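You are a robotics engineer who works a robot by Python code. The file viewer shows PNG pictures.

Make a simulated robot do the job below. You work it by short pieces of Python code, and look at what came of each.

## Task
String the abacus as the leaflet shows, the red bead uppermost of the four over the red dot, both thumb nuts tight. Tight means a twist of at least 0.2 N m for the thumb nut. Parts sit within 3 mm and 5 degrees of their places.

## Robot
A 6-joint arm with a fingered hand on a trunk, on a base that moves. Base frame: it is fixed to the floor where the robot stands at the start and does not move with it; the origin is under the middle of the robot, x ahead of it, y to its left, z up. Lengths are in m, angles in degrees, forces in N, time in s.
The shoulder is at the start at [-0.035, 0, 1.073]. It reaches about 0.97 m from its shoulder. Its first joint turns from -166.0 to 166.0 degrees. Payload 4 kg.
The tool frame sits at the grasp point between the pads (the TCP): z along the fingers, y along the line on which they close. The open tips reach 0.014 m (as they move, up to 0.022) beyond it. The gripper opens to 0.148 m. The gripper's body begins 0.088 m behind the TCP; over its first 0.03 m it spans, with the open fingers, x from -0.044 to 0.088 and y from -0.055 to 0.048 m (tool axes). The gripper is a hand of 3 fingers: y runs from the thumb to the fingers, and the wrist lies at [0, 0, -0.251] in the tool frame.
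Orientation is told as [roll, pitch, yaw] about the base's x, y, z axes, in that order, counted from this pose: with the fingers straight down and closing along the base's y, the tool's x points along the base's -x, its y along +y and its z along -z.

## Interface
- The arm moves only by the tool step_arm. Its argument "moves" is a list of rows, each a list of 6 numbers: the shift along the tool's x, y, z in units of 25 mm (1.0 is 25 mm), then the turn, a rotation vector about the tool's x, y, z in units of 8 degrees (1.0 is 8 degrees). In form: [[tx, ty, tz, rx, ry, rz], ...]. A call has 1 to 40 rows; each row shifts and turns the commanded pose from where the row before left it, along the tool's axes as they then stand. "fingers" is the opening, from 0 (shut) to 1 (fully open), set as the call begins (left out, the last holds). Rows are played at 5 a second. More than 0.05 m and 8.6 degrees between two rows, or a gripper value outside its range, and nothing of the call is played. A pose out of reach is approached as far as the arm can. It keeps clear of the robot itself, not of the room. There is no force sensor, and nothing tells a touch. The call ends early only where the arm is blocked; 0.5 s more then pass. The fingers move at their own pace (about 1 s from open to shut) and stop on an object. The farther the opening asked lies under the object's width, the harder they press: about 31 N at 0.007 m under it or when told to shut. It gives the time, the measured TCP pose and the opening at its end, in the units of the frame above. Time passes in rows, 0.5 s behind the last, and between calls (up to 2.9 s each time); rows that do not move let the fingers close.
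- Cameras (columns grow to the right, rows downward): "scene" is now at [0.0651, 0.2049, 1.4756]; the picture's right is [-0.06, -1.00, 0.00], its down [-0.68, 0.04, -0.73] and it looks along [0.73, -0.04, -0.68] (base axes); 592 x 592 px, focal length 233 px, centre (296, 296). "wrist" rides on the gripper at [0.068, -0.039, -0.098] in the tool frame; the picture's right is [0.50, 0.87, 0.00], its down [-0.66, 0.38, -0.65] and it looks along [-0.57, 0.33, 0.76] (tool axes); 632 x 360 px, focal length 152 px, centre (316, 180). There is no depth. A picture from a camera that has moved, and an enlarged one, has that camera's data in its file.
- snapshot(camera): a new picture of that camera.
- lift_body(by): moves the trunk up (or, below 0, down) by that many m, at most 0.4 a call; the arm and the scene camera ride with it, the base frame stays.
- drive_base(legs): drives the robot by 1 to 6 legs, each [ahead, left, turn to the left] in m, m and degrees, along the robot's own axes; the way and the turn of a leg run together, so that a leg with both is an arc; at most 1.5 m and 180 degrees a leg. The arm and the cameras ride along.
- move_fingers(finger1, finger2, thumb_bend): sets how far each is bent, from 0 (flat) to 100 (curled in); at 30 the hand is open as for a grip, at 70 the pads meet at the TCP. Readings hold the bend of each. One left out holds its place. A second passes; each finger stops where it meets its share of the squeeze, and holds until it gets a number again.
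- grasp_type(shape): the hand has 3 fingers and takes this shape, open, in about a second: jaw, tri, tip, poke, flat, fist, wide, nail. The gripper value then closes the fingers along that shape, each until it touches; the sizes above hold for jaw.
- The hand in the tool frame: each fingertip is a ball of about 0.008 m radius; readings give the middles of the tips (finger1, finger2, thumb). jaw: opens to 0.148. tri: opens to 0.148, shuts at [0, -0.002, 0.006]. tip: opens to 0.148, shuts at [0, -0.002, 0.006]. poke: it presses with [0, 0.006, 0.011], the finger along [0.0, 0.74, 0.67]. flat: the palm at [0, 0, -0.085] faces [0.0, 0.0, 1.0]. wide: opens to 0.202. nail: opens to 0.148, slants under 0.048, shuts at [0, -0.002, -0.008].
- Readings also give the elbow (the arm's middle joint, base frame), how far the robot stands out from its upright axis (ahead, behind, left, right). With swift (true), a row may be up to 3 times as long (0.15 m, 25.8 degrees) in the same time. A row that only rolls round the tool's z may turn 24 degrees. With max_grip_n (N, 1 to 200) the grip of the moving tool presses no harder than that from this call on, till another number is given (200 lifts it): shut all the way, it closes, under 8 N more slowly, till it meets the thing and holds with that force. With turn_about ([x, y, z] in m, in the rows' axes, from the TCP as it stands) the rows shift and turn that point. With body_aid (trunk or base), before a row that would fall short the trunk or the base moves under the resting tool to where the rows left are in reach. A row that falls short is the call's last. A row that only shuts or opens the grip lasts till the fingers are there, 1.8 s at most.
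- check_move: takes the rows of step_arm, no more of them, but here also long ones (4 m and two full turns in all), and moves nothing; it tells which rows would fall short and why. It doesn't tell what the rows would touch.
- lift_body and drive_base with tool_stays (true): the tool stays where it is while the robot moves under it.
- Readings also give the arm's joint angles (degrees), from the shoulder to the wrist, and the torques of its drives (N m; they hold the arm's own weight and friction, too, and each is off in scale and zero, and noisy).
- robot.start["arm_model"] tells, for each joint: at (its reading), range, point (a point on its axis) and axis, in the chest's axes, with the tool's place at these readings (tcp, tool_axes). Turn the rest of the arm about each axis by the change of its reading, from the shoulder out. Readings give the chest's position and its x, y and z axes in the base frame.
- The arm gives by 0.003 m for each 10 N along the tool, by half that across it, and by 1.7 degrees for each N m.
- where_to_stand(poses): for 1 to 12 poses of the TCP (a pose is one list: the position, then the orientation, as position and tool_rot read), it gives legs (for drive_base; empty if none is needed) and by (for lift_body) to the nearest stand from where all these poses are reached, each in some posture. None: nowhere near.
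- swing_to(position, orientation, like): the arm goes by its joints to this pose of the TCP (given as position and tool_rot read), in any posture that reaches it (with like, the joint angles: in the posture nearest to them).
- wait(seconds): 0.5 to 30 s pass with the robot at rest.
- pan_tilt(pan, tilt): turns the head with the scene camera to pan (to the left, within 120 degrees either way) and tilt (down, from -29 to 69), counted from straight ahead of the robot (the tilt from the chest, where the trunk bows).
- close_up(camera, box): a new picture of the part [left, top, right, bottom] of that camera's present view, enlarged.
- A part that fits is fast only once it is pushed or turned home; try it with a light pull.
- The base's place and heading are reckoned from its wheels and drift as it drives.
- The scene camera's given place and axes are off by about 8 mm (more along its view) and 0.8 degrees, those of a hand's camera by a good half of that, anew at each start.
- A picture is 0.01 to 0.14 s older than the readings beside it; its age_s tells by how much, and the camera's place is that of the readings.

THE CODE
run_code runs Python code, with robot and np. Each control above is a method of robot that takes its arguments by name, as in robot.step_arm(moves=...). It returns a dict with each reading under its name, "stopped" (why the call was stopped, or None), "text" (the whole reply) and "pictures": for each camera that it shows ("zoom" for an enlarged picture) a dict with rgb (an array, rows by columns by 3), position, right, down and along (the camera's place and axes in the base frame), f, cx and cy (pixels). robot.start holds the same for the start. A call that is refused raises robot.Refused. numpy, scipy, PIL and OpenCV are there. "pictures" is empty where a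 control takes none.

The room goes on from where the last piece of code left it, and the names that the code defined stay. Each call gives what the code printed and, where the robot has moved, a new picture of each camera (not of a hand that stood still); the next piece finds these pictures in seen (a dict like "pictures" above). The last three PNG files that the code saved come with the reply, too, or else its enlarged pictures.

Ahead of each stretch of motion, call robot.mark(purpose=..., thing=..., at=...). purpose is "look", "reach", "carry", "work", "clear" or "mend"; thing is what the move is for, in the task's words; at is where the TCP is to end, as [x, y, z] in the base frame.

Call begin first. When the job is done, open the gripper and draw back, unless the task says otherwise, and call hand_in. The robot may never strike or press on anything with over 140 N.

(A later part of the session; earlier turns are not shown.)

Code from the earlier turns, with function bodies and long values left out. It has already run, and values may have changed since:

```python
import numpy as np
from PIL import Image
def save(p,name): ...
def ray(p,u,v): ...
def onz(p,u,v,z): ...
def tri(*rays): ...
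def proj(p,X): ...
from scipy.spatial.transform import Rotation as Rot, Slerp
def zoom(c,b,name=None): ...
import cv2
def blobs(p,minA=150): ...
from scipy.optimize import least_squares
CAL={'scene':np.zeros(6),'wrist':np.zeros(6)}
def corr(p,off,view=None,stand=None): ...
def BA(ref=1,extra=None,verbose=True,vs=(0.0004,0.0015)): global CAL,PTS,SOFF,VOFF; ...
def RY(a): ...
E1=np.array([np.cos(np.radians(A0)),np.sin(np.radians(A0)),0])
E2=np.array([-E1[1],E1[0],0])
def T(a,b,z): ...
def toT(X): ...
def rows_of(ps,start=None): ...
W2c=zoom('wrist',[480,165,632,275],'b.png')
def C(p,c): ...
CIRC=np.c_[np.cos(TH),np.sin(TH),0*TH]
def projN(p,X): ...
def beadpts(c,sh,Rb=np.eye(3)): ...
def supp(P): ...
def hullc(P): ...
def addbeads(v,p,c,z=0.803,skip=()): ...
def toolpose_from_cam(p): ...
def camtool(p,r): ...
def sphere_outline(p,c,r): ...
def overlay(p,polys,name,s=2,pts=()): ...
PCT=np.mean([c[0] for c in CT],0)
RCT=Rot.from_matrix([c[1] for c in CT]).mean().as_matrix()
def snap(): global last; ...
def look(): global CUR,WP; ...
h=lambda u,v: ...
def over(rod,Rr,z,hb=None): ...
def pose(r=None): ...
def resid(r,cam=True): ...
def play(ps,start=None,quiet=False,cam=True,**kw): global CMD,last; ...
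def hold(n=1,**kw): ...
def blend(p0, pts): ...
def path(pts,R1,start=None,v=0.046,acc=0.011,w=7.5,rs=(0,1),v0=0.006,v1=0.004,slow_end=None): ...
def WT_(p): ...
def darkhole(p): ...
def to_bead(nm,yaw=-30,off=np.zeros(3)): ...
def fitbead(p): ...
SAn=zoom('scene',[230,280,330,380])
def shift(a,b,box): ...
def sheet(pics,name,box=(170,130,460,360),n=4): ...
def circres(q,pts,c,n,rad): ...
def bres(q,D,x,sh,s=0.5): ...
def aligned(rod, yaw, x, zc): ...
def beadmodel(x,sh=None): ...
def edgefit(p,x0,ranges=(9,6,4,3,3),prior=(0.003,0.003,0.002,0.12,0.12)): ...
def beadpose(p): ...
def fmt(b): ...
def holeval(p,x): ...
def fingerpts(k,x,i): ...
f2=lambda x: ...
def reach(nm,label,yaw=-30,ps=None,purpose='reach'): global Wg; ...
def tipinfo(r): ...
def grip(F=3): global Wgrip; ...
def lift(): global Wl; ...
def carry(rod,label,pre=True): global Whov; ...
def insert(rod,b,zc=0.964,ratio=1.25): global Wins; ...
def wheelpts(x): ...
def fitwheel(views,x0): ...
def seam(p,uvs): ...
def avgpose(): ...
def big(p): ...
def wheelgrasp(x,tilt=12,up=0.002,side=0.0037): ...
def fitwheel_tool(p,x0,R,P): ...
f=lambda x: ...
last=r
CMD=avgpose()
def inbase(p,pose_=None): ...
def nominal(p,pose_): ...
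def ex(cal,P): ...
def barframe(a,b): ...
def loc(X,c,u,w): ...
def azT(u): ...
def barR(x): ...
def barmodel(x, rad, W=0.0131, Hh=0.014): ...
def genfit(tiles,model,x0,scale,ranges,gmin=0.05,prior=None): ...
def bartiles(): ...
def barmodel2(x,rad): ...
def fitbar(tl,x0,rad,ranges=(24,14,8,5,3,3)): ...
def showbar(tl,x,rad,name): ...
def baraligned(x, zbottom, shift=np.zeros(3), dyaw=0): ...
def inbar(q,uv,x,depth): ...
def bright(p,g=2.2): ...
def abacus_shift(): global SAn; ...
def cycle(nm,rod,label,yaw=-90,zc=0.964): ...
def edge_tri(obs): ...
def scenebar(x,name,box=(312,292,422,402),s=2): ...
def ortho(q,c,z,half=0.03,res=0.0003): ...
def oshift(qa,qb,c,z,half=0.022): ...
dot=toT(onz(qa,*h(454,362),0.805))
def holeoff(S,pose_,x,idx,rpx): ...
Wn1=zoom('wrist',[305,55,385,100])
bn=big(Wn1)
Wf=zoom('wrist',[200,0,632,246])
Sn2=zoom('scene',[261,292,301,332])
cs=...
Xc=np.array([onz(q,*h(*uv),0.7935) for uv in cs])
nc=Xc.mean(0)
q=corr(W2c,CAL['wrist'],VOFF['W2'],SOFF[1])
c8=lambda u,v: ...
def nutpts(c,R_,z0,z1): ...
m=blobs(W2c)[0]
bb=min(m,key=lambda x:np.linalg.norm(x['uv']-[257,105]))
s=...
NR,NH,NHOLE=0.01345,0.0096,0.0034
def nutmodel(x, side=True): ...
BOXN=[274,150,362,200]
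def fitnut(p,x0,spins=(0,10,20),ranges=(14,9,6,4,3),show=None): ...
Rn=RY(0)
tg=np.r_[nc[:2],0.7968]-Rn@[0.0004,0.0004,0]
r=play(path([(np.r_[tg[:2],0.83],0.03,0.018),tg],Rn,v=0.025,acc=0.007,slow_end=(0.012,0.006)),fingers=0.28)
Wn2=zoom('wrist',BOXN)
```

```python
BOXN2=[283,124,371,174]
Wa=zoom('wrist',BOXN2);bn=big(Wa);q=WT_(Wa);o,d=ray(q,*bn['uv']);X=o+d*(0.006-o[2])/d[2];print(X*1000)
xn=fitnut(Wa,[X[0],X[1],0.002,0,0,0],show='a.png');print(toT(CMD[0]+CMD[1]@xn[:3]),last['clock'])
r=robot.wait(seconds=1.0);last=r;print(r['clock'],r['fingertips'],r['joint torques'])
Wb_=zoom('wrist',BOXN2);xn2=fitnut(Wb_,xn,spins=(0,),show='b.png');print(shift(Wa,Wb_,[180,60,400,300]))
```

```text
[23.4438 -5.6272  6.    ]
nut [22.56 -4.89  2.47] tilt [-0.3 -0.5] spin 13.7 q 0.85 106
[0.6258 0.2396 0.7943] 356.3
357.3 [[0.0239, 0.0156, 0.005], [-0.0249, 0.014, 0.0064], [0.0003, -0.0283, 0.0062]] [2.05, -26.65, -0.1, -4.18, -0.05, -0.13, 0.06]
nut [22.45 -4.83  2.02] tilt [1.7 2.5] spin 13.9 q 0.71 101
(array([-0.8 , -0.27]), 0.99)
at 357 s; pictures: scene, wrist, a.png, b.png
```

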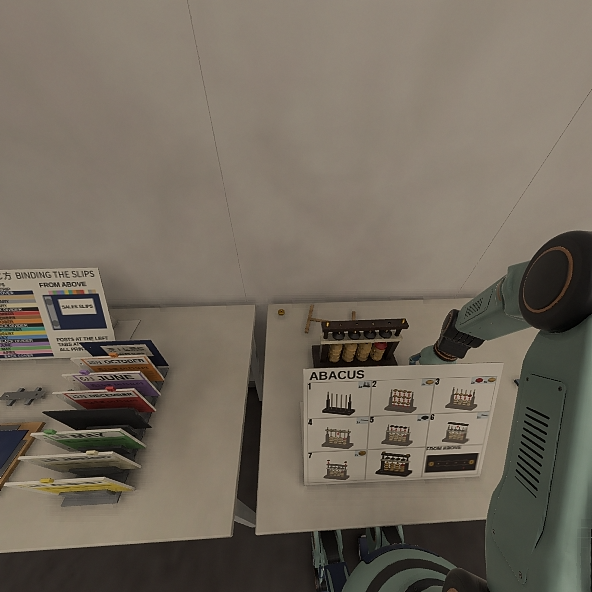

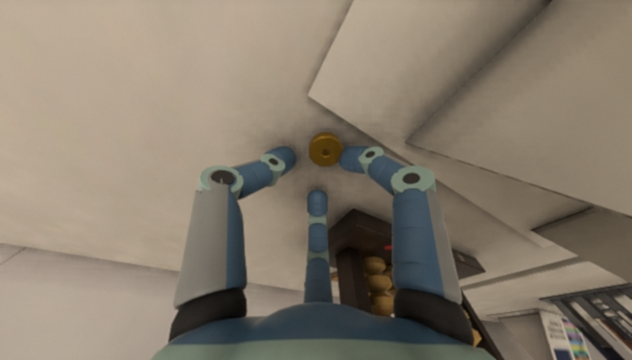

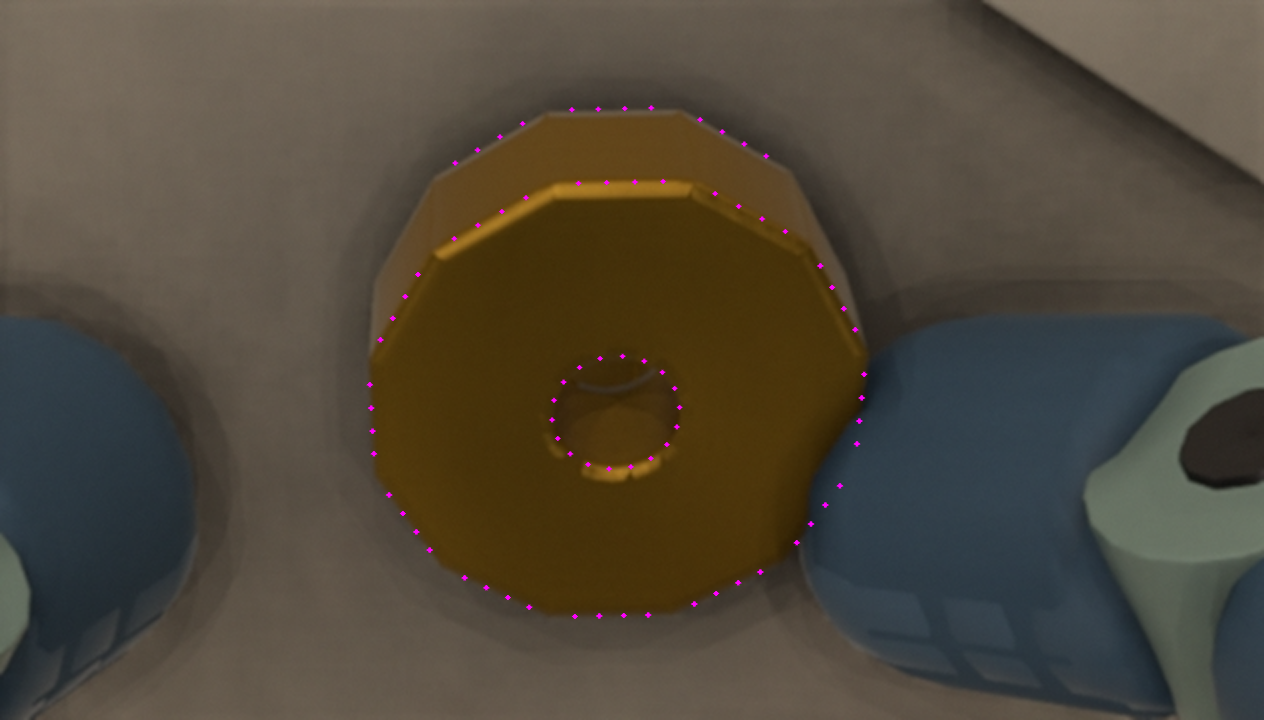

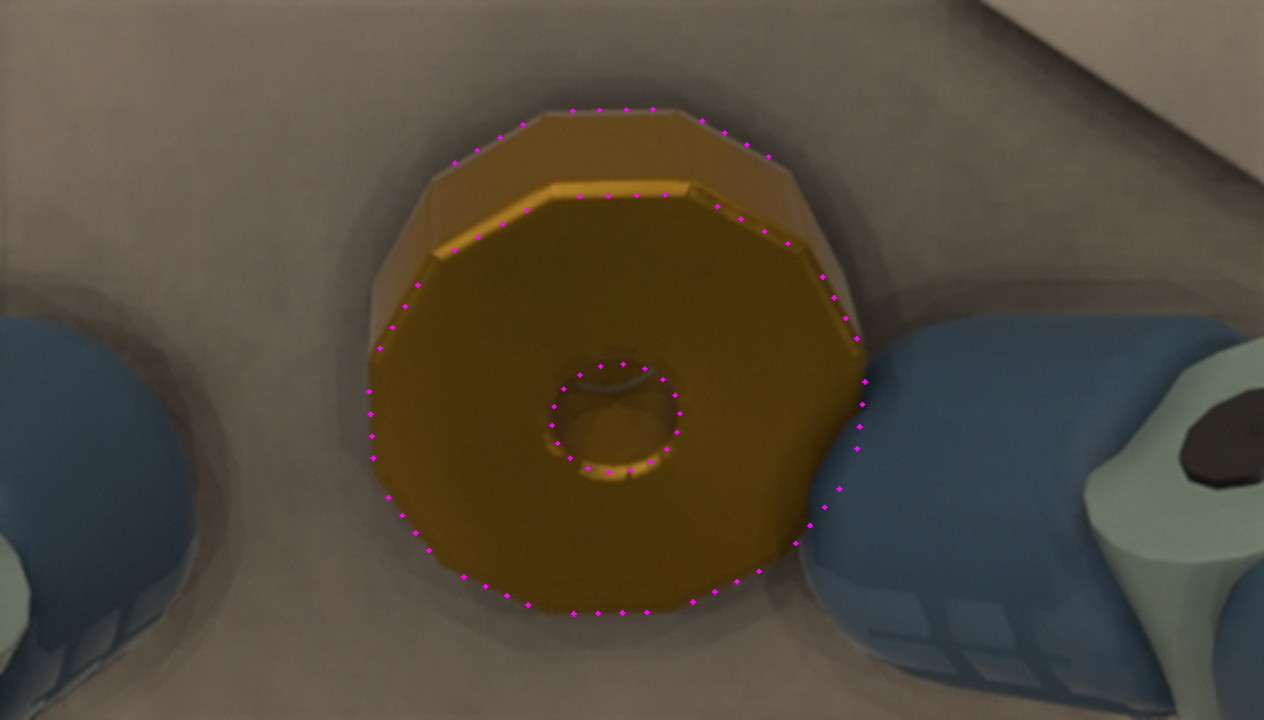

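```python
Sref=zoom('scene',[295,355,345,405])
nb=CMD[0]+CMD[1]@xn[:3]
Rn=Rot.from_rotvec(E2*np.radians(3)).as_matrix()@RY(-25);print(toT(Rn[:,2]))
tg=nb-Rn@[0.0004,0.0004,0.0026]
robot.mark(purpose='reach',thing='right thumb nut',at=[float(x) for x in tg])
P,R=pose();ps=path([((P+tg)/2+[0,0,0.003]+E2*0.002,0.008,0.008),tg],Rn,v=0.008,w=6.5)
print(np.array([[np.linalg.norm((p+R_@np.array(t)-nb)[:2])*1000 for t in last['fingertips']] for p,R_ in ps]).round(1))
r=play(ps);print(r['joint torques'],r['fingertips'])
Wn3=zoom('wrist',BOXN);x0=np.r_[0.0004,0.0004,0.0026,Rot.from_matrix(Rn.T@RY(-25)).as_rotvec()[:2],np.radians(13.7-25)]
xn=fitnut(Wn3,x0,show='a.png');print(np.degrees(x0[3:5]));zoom('scene',[360,260,500,400],'b.png');print(shift(Sref,zoom('scene',[295,355,345,405]),[60,120,300,300]))
```

```text
[-0.0523 -0.     -0.9986]
[[23.2 45.8 27.2]
 [25.5 40.  24.6]
 [27.1 34.  25.4]
 [28.  28.5 28.8]]
t 358.5 pos [0.5662, 0.3611, 0.7982] T [0.6272 0.2399 0.7982] rot [-1.3, 2.9, -13.5] open 0.041 bend [59.0, 59.0, 59.0] stop None
   res [[0.95, 1.06, 1.28, 0.01, 0.18, -0.07], [-0.81, -0.38, 0.02, 0.07, 0.16, -0.05]]
[1.3, -25.74, -0.17, -4.27, -0.12, 0.11, 0.04] [[0.0239, 0.0156, 0.005], [-0.0249, 0.014, 0.0064], [0.0003, -0.0283, 0.0062]]
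nut [-0.12  0.64  3.04] tilt [-1.4 -2.4] spin 18.6 q 0.83 117
[-1.2679 -2.7189]
(array([-0.79,  0.34]), 1.0)
at 358 s; pictures: scene, wrist, a.png, b.png
```

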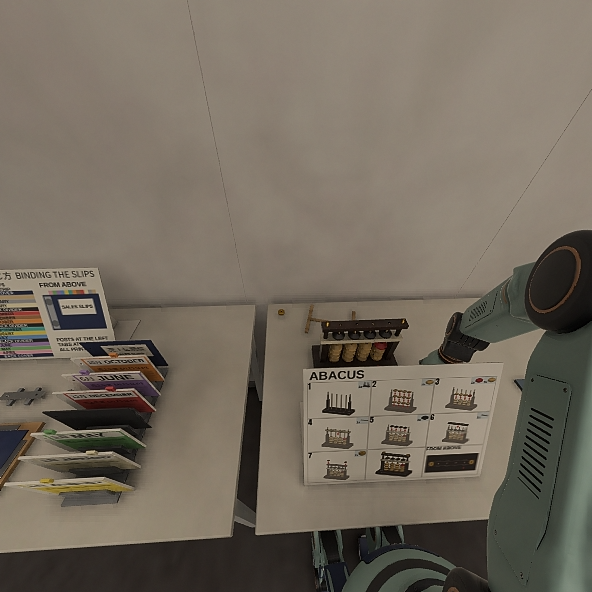

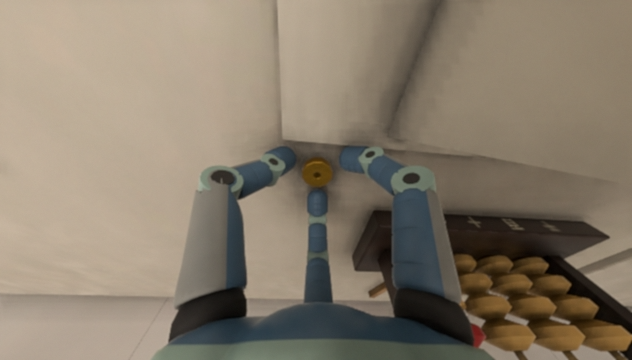

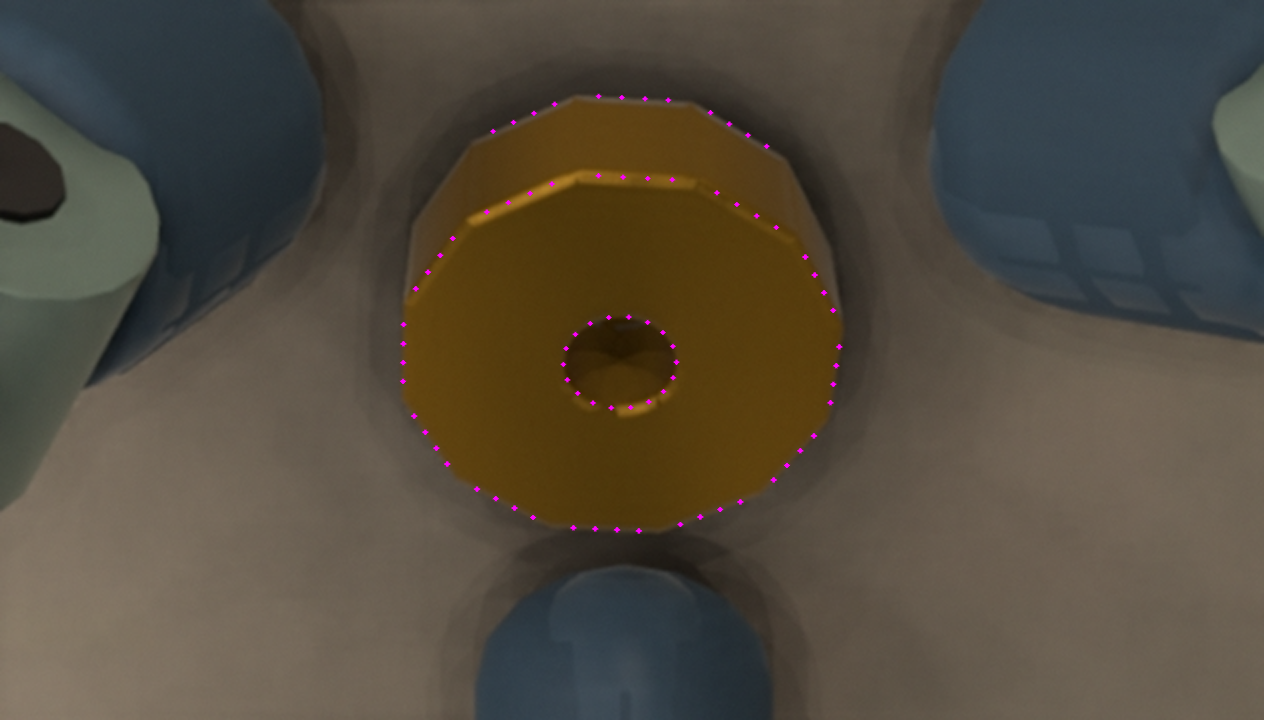

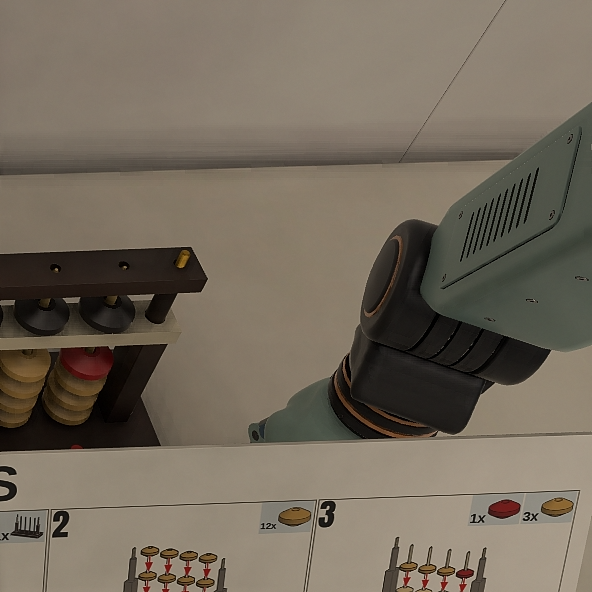

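```python
P,R=pose();dd=np.array([-0.0004,0.0002,0.0009])
r=play([(P+R@dd,R)],quiet=True,cam=False)
r=hold(1,fingers=0.0,max_grip_n=5);print(r['fingertips'],r['joint torques'])
Wn4=zoom('wrist',BOXN);xn4=fitnut(Wn4,xn-np.r_[dd,0,0,0],spins=(0,),show='a.png')
robot.mark(purpose='carry',thing='right thumb nut onto the right stud',at=[float(PTS['sR'][0]),float(PTS['sR'][1]),1.003])
P,R=pose();r=play([(P+[0,0,0.004],R),(P+[0,0,0.012]+E1*0.002,R)],quiet=True,cam=False);print(r['fingertips'],r['opening'])
Wn5=zoom('wrist',BOXN);xn5=fitnut(Wn5,xn4,spins=(0,),show='b.png')
```

```text
t 360.3 pos [0.5647, 0.3608, 0.7977] T [0.6257 0.2399 0.7977] rot [-1.3, 2.8, -13.6] open 0.02 bend [64.0, 63.0, 66.0] stop None
   res [[-0.94, 0.67, 1.7, -0.01, 0.09, -0.17], [-1.75, 0.9, 1.0, 0.03, 0.18, -0.02]]
[[0.0162, 0.0101, 0.0059], [-0.0178, 0.0114, 0.0074], [0.0004, -0.0162, 0.0059]] [1.91, -25.77, -0.05, -4.21, -0.05, 0.0, 0.1]
nut [-0.51  3.01  1.98] tilt [-1.1 -2.7] spin 20.2 q 0.84 79
[[0.0177, 0.0107, 0.0062], [-0.0178, 0.0114, 0.0074], [0.0004, -0.0162, 0.0059]] 0.0207
nut [-0.28  3.    1.61] tilt [1.6 0.7] spin 19.2 q 0.88 85
at 361 s; pictures: scene, wrist, a.png, b.png
```

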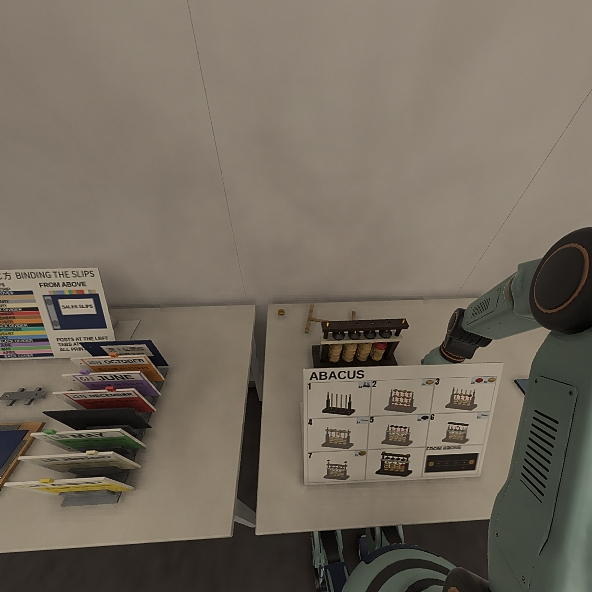

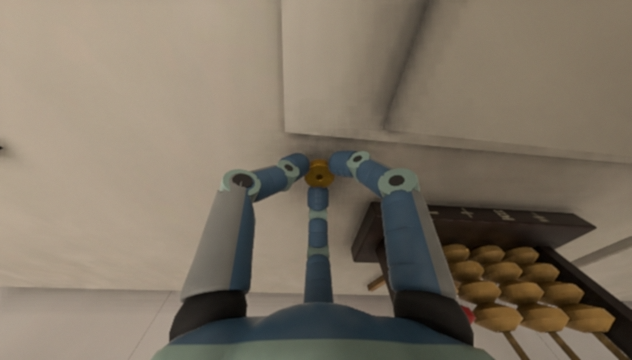

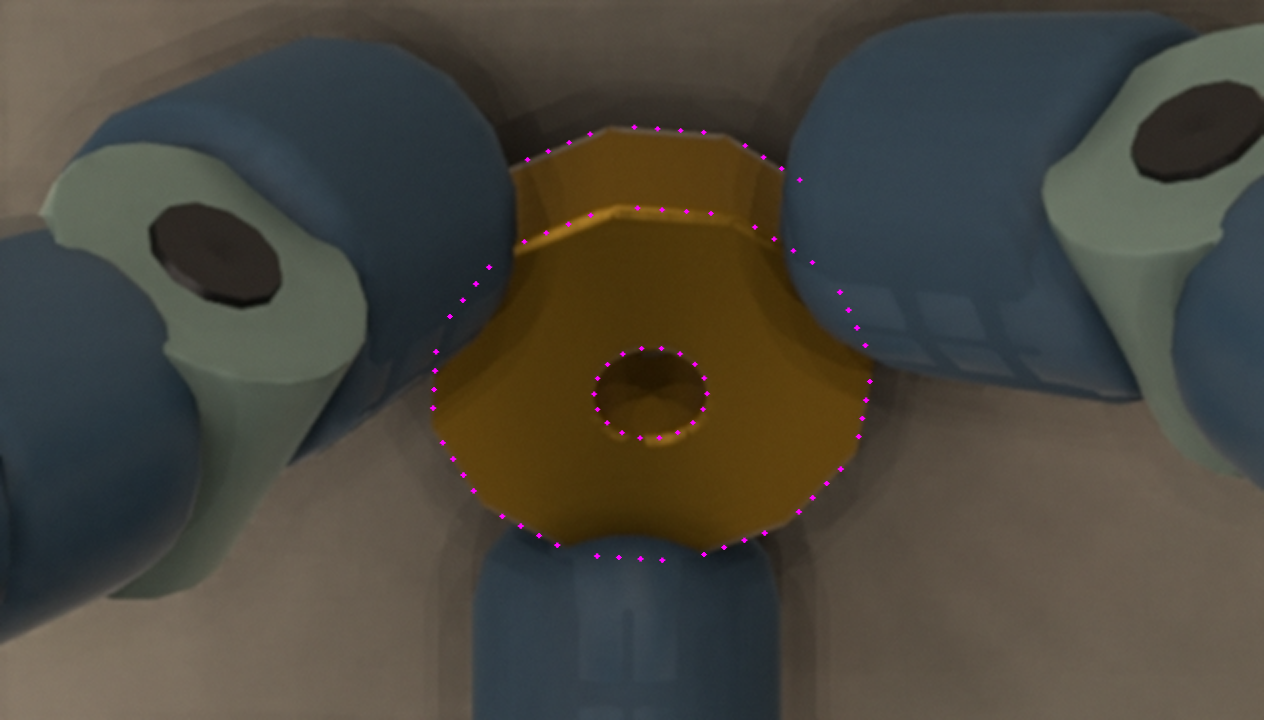

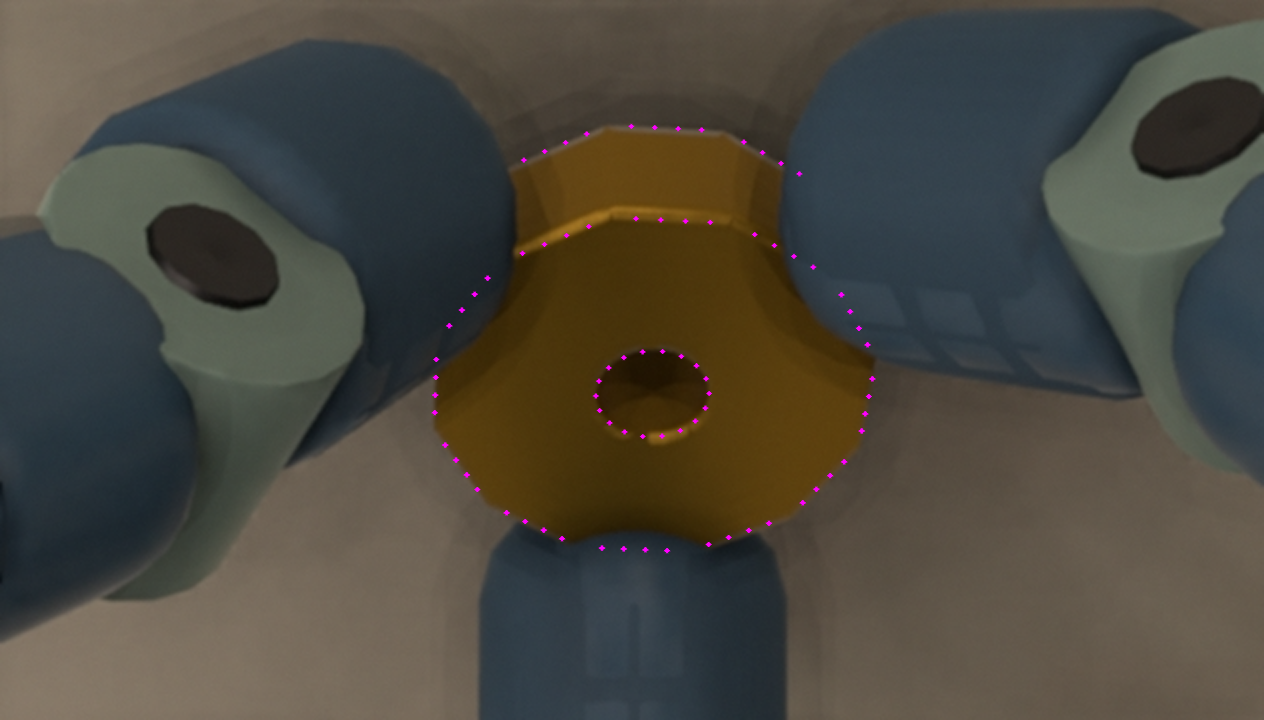

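```python
ps_=robot.snapshot(camera='scene')['pictures']['scene']; save(ps_,'s.png')
pw_=robot.snapshot(camera='wrist')['pictures']['wrist']; save(pw_,'w.png')
z_=zoom('wrist',BOXN,'zn.png')
print(toT(CMD[0]),toT(last['position']))
print(PCT,RCT)
print(robot.start['arm_model'])
```

```text
[0.6285 0.239  0.808 ] [0.6293 0.2402 0.8102]
[ 0.0682 -0.0391 -0.0994] [[ 0.4991 -0.6556 -0.5667]
 [ 0.8665  0.3773  0.3268]
 [-0.0004 -0.6541  0.7564]]
{'at': [23.66, -7.46, 0.0, 113.14, 4.27, 65.47, -115.13], 'range': [[-164.0, 164.0], [-84.0, 118.0], [0.0, 0.0], [2.0, 147.0], [-164.0, 164.0], [-115.0, 115.0], [-172.0, 172.0]], 'point': [[0.03, 0.0, -0.1675], [0.03, 0.0, 0.0], [0.0166, 0.0059, 0.1114], [0.02, 0.0044, 0.3762], [0.1269, -0.0425, 0.3829], [0.3342, -0.1333, 0.3194], [0.346, -0.1333, 0.2504]], 'axis': [[0.0, 0.0, -1.0], [0.4013, 0.916, 0.0], [0.0, 0.0, 0.0], [0.4013, 0.916, 0.0], [0.8819, -0.3863, -0.2702], [0.4186, 0.9053, 0.0717], [0.1687, 0.0001, -0.9857]], 'slides': [False, False, False, False, False, False, False], 'tcp': [0.3765, -0.1332, 0.0723], 'tool_axes': [[-0.9857, 0.0, -0.1687], [0.0, 1.0, 0.0001], [0.1687, 0.0001, -0.9857]]}
at 361 s; pictures: s.png, w.png, zn.png
```

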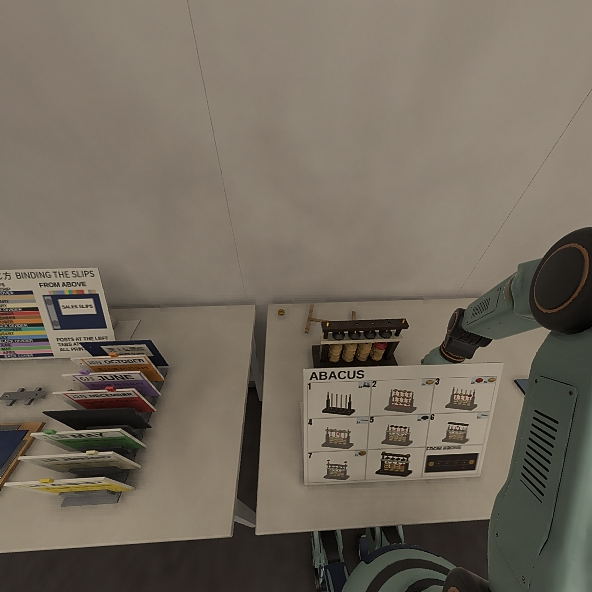

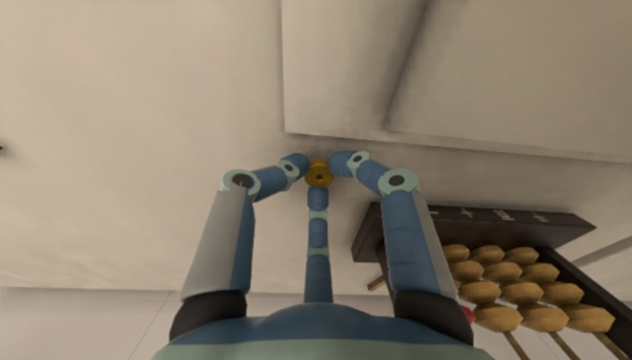

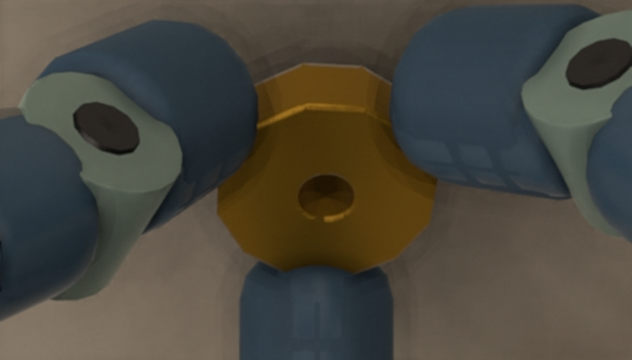

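```python
im=np.asarray(z_['rgb']).astype(np.float32)
c=im[50:290,200:460]
c=np.clip(c/ c.max()*255*1.25,0,255)
c=cv2.resize(c,None,fx=4,fy=4,interpolation=cv2.INTER_CUBIC)
Image.fromarray(np.clip(c,0,255).astype(np.uint8)).save('c.png')
print(z_['f'],z_['cx'],z_['cy'],im.shape,xn4,NR,NH,NHOLE)
```

```text
1088.6 301.6 215.9 (360, 632, 3) [-0.0005  0.003   0.002  -0.0201 -0.0477  0.3523] 0.01345 0.0096 0.0034
at 361 s; pictures: c.png
```

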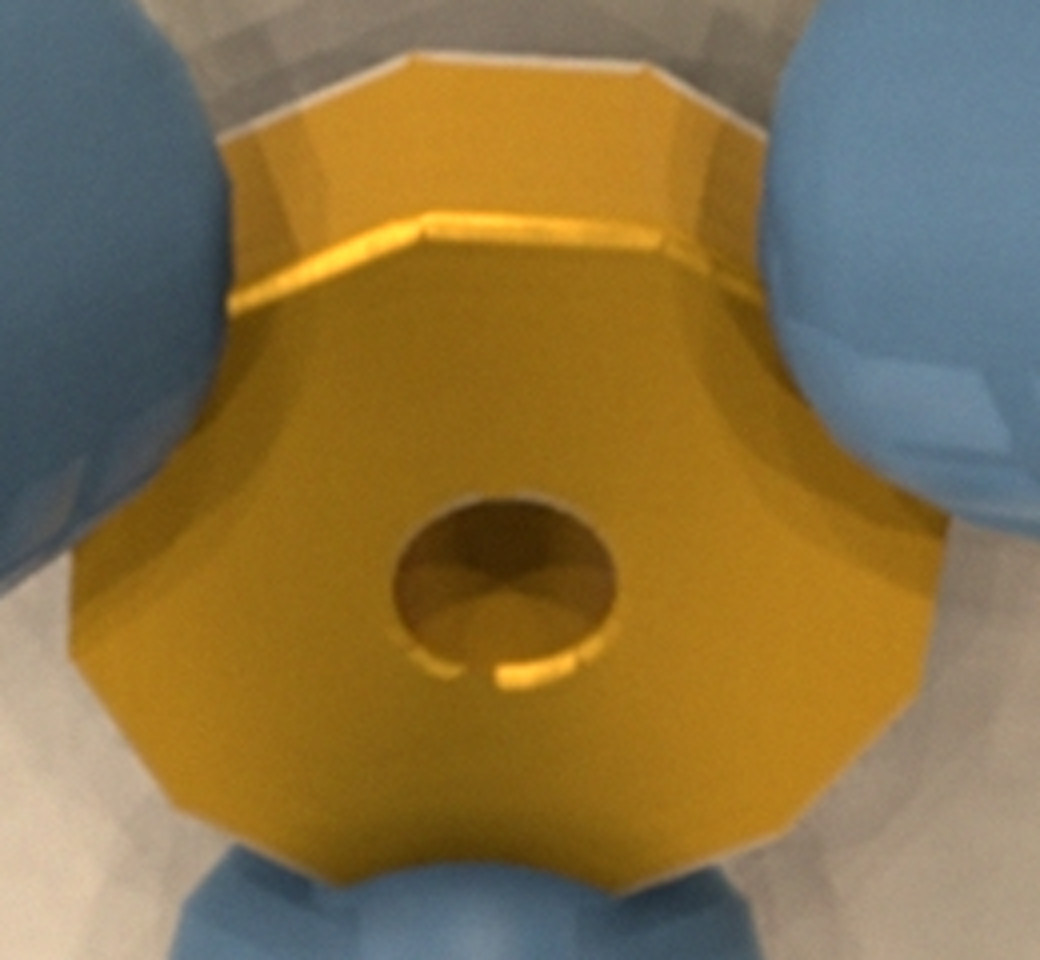

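```python
q=WT_(z_)
cs={0:(425,212),1:(665,228),4:(918,690),5:(788,830),8:(178,805),9:(70,648)}
cb={0:(412,54),1:(648,64)}
def f(x,sg):
    R=Rot.from_rotvec([x[3],x[4],0]).as_matrix();out=[]
    for D,zz in((cs,0.0005),(cb,x[6])):
        for i,uv in D.items():
            a=x[5]+sg*np.radians(30*i);P=x[:3]+R@np.array([NR*np.cos(a),NR*np.sin(a),zz])
            out+=list(proj(q,P)-(np.array(uv)/4+[200,50]))
    return np.array(out)
for sg in(1,-1):
    s=least_squares(f,[0,.003,.002,0,0,np.radians(-30-sg*10),.0096],args=(sg,),x_scale=[1e-3]*3+[.02]*3+[1e-3])
    sd=np.sqrt(np.diag(np.linalg.inv(s.jac.T@s.jac)))*0.6
    print(sg,s.x[:3]*1e3,np.degrees(s.x[3:6]),s.x[6],np.sqrt(np.mean(s.fun**2)),np.degrees(sd[3:5]),sd[:3]*1e3)
    if sg==1: xc1=s.x
```

```text
1 [-0.079   2.9234  1.7863] [  0.1383  -0.9627 -41.1902] 0.009009936716920413 0.6307325478741296 [0.3265 0.3632] [0.218  0.1404 0.3219]
-1 [-2.8157  4.6724  6.8599] [ 61.9046  89.688  152.8608] 0.009031632943805623 2.3714078237329335 [0.6978 0.6111] [0.2173 0.1391 0.3137]
at 361 s; pictures: none, as the robot has not moved
```

```python
NB=np.array([-0.0003,0.0029,0.015])  # nut's bottom centre in the tool frame
def over(stud,psi,z,off=NB):
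    R=RY(psi);p=np.array(stud,float)-R@np.r_[off[:2],0];p[2]=z;return p,R
SR=PTS['sR'].copy();SL=PTS['sL'].copy()
pH,RH=over(SR,58,1.030)
ps=path([(T(0.640,0.236,0.835),0.015,0.03),(T(0.722,0.228,0.885),0.04,0.05),(T(0.728,0.236,1.05),0.06,0.05),pH],RH,rs=(0.03,0.85),v=0.04,acc=0.009)
for p,R in ps:
    cam=p+R@PCT
    print(toT(p),toT(cam))
print(robot.check_move(moves=rows_of(ps))['text'])
```

```text
[0.6324 0.238  0.8171] [0.5594 0.2314 0.9205]
[0.642  0.2362 0.8326] [0.5696 0.223  0.9357]
[0.6616 0.2339 0.8481] [0.5909 0.2115 0.9509]
[0.6834 0.2318 0.8615] [0.6158 0.2003 0.964 ]
[0.7036 0.23   0.8771] [0.6401 0.1899 0.9793]
[0.7169 0.2294 0.8989] [0.6587 0.1813 1.0007]
[0.7229 0.2299 0.9238] [0.6709 0.1745 1.0252]
[0.7243 0.2311 0.9495] [0.6793 0.1692 1.0505]
[0.7253 0.2324 0.9751] [0.688  0.1649 1.0758]
[0.7262 0.2341 1.0008] [0.6974 0.1621 1.1011]
[0.7275 0.2418 1.0251] [0.7076 0.1664 1.125 ]
[0.729  0.2616 1.0402] [0.7185 0.184  1.1399]
[0.7303 0.287  1.0397] [0.7274 0.2084 1.1391]
[0.7314 0.3107 1.0349] [0.7285 0.2321 1.1343]
[0.7322 0.3268 1.0316] [0.7292 0.2483 1.131 ]
[0.7325 0.3347 1.03  ] [0.7296 0.2562 1.1294]
every row is in reach
fingertips at the last pose, as now bent (base frame): [[0.636, 0.463, 1.026], [0.647, 0.496, 1.026], [0.666, 0.47, 1.026]]
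at 361 s; pictures: scene, wrist
```

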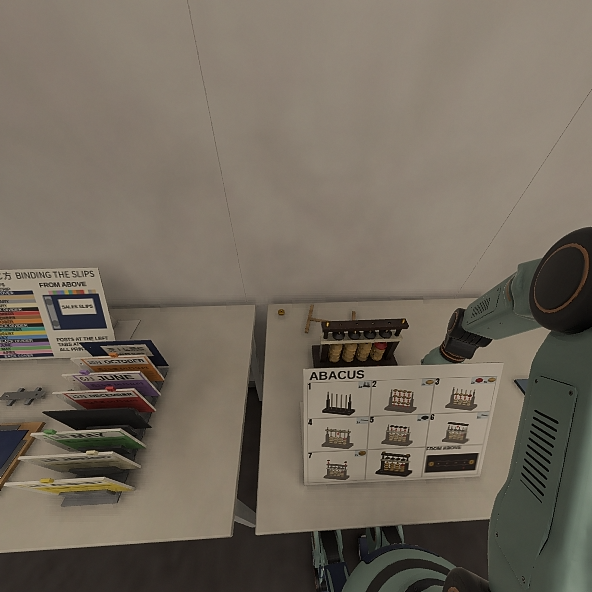

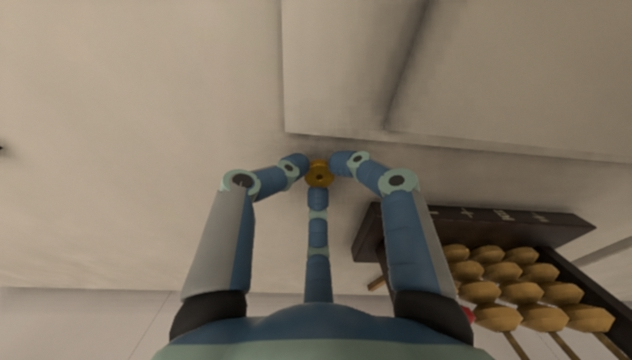

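```python
robot.mark(purpose='carry',thing='right thumb nut onto the right stud',at=[float(x) for x in over(SR,58,1.003)[0]])
ps=path([(T(0.648,0.236,0.828),0.015,0.03),(T(0.722,0.228,0.880),0.04,0.05),(T(0.728,0.236,1.045),0.06,0.05),pH],RH,rs=(0.03,0.85),v=0.04,acc=0.009)
r=play(ps)
print(r['joint angles'],r['joint torques'],r['fingertips'])
zw=zoom('wrist',[274,125,362,200],'zw.png')
zs=zoom('scene',[345,270,445,370],'zs.png')
```

```text
t 364.8 pos [0.6502, 0.4767, 1.0319] T [0.7328 0.3362 1.0319] rot [0.1, 0.2, 69.4] open 0.0212 bend [65.0, 63.0, 65.0] stop None
   res [[-0.07, 1.51, 1.9, -0.15, 0.16, -0.2], [0.45, -0.08, 0.41, -0.28, 0.08, -0.13]]
[14.4, 16.5, 0.0, 89.0, 2.4, 65.3, -162.5] [1.5, -24.6, -0.24, -6.52, 0.01, -0.08, 0.03] [[0.0157, 0.0102, 0.0052], [-0.0174, 0.0096, 0.0064], [0.0004, -0.0162, 0.0059]]
at 365 s; pictures: scene, wrist, zw.png, zs.png
```

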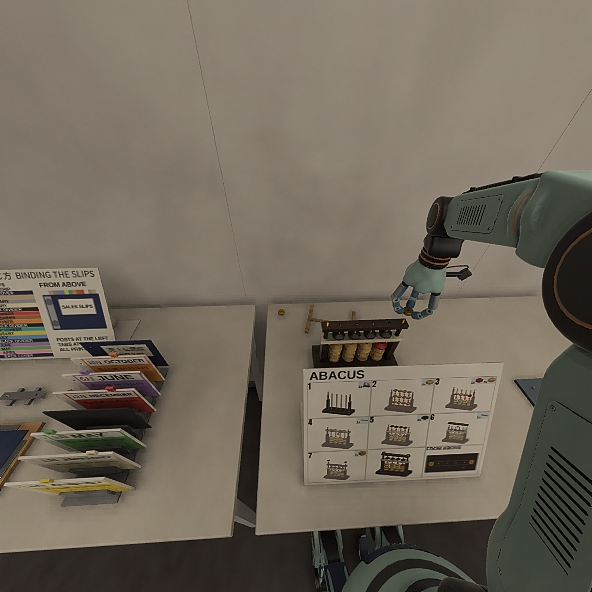

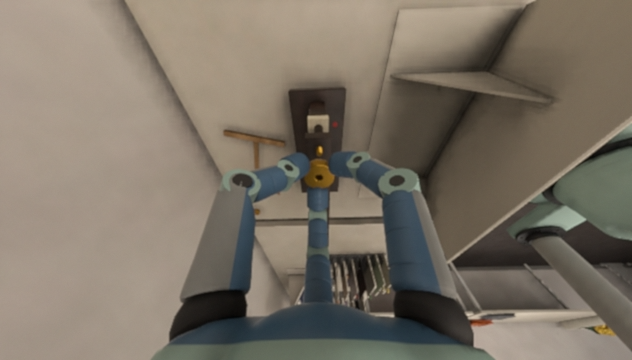

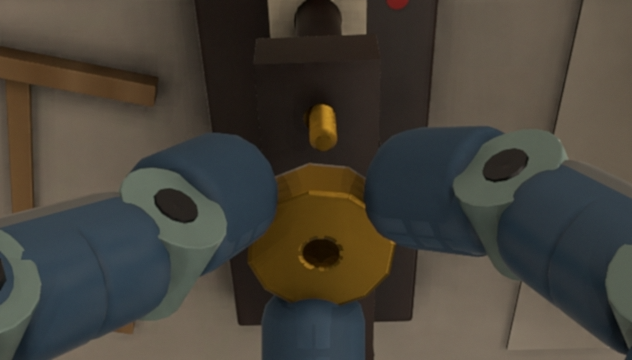

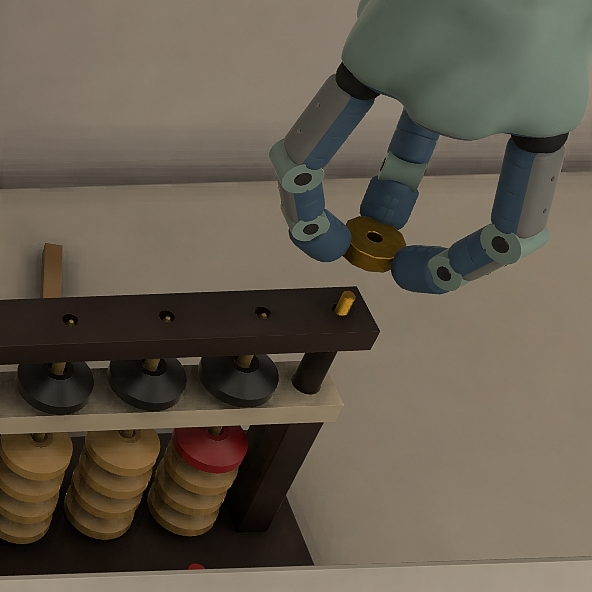

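```python
zw2=zoom('wrist',[274,135,362,190])
zs2=zoom('scene',[385,295,425,335])
def enl(p,box,s,name,g=1.3):
    im=np.asarray(p['rgb']).astype(np.float32)[box[1]:box[3],box[0]:box[2]]
    im=255*(im/255)**0.7*g
    Image.fromarray(np.clip(cv2.resize(im,None,fx=s,fy=s,interpolation=cv2.INTER_CUBIC),0,255).astype(np.uint8)).save(name)
enl(zw2,[190,0,450,360],3,'a.png');enl(zs2,[200,130,480,450],3,'b.png')
print(zw2['rgb'].shape,zw2['f'],zs2['f'])
```

```text
(360, 632, 3) 992.1 3454.7
at 365 s; pictures: a.png, b.png
```

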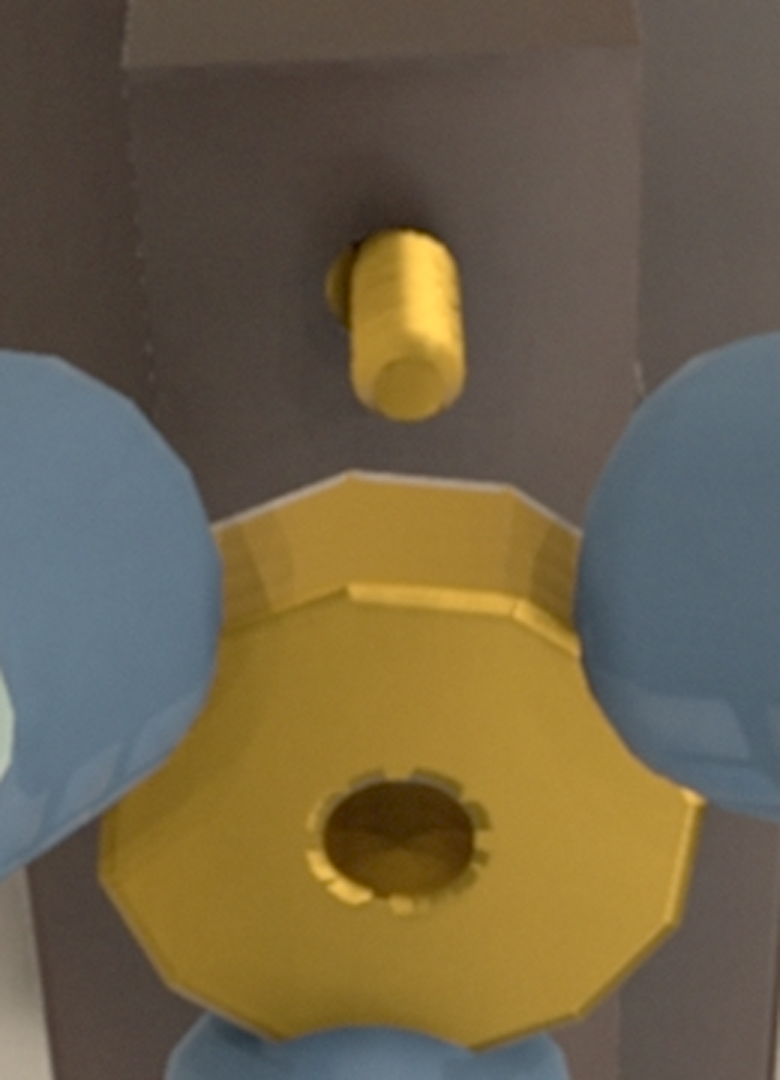

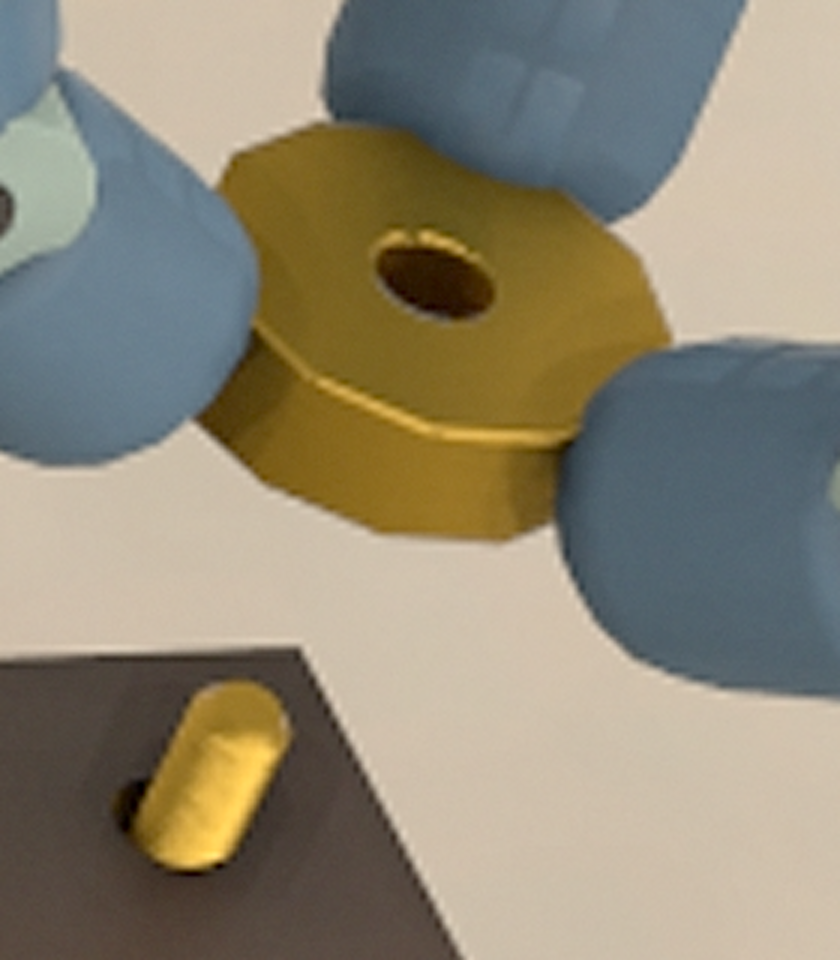

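```python
qw=inbase(zw2);qs=C(zs2,'scene')
def P3(uw,us):
    X,e=tri(ray(qw,*uw),ray(qs,*us));return X,e
S_,e1_=P3(np.array([409,387])/3+[190,0],np.array([240,707])/3+[200,130])
N_,e2_=P3(np.array([400,840])/3+[190,0],np.array([436,277])/3+[200,130])
print('stud',toT(S_),e1_,'nut',toT(N_),e2_,'diff mm',toT(S_-N_)*1e3)
print('nut in tool',CMD[1].T@(N_-CMD[0])*1e3)
q=WT_(zw2)
cs={0:(348,583),1:(520,598),3:(704,795),4:(678,922),5:(581,1020),8:(168,980),9:(100,868)}
cb={0:(351,473),1:(511,487)}
def nutcorners(q,cs,cb,s_,o_,x0=None):
    def f(x):
        R=Rot.from_rotvec([x[3],x[4],0]).as_matrix();out=[]
        for D,zz in((cs,0.0005),(cb,0.0090)):
            for i,uv in D.items():
                a=x[5]+np.radians(30*i);P=x[:3]+R@np.array([NR*np.cos(a),NR*np.sin(a),zz])
                out+=list(proj(q,P)-(np.array(uv)/s_+o_))
        return np.array(out)
    s=least_squares(f,x0 if x0 is not None else [0,.003,.002,0,0,np.radians(-40)],x_scale=[1e-3]*3+[.02]*3)
    print('nut',s.x[:3]*1e3,'tilt',np.degrees(s.x[3:5]),'spin',np.degrees(s.x[5]),'rms',np.sqrt(np.mean(s.fun**2)));return s.x
xc2=nutcorners(q,cs,cb,3,[190,0])
for zz in (0.989,0.990,0.991): print(zz,toT(onz(qw,*(np.array([409,387])/3+[190,0]),zz)))
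print(toT(CMD[0]+CMD[1]@xc2[:3]))
```

```text
stud [0.7297 0.3369 0.9904] [0.0004852497427405481, 0.00048524974274072194] nut [0.7308 0.337  1.0282] [0.00045510305697491615, 0.000455103056974964] diff mm [ -1.116   -0.1364 -37.8517]
nut in tool [-1.0211  2.6992  1.7751]
nut [-0.5203  2.7213  1.5258] tilt [-1.6251 -0.6705] spin -39.31496926974732 rms 0.6583467860912467
0.989 [0.7293 0.3374 0.989 ]
0.99 [0.7293 0.3368 0.99  ]
0.991 [0.7293 0.3362 0.991 ]
[0.7305 0.3366 1.0285]
at 365 s; pictures: none, as the robot has not moved
```

```python
p0,R0=CMD
d=T(-0.0009,-0.0004,0)
p1=p0+d;p1[2]=1.0025
ps=path([(p0+d+[0,0,-0.010],0.004,0.004),p1],R0,v=0.012,acc=0.004,slow_end=(0.006,0.002),v1=0.002)
r=play(ps)
print(r['joint angles'],r['joint torques'],r['fingertips'])
ZW=[274,135,362,190];ZS=[380,298,420,338]
zw3=zoom('wrist',ZW);zs3=zoom('scene',ZS)
enl(zw3,[190,0,450,360],3,'a.png');enl(zs3,[140,130,480,450],3,'b.png')
```

```text
t 366.5 pos [0.65, 0.4746, 1.0049] T [0.7322 0.3342 1.0049] rot [0.1, 0.2, 69.4] open 0.0213 bend [64.0, 64.0, 65.0] stop None
   res [[0.53, -0.01, 2.4, -0.03, 0.24, 69.4], [0.33, 0.54, 0.7, -0.14, 0.1, -0.21]]
[14.4, 17.8, 0.0, 91.6, 2.6, 61.3, -162.6] [0.67, -25.49, -0.16, -6.11, 0.0, -0.12, 0.08] [[0.018, 0.0094, 0.005], [-0.0168, 0.0115, 0.0057], [0.0004, -0.0162, 0.0059]]
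at 367 s; pictures: scene, wrist, a.png, b.png
```

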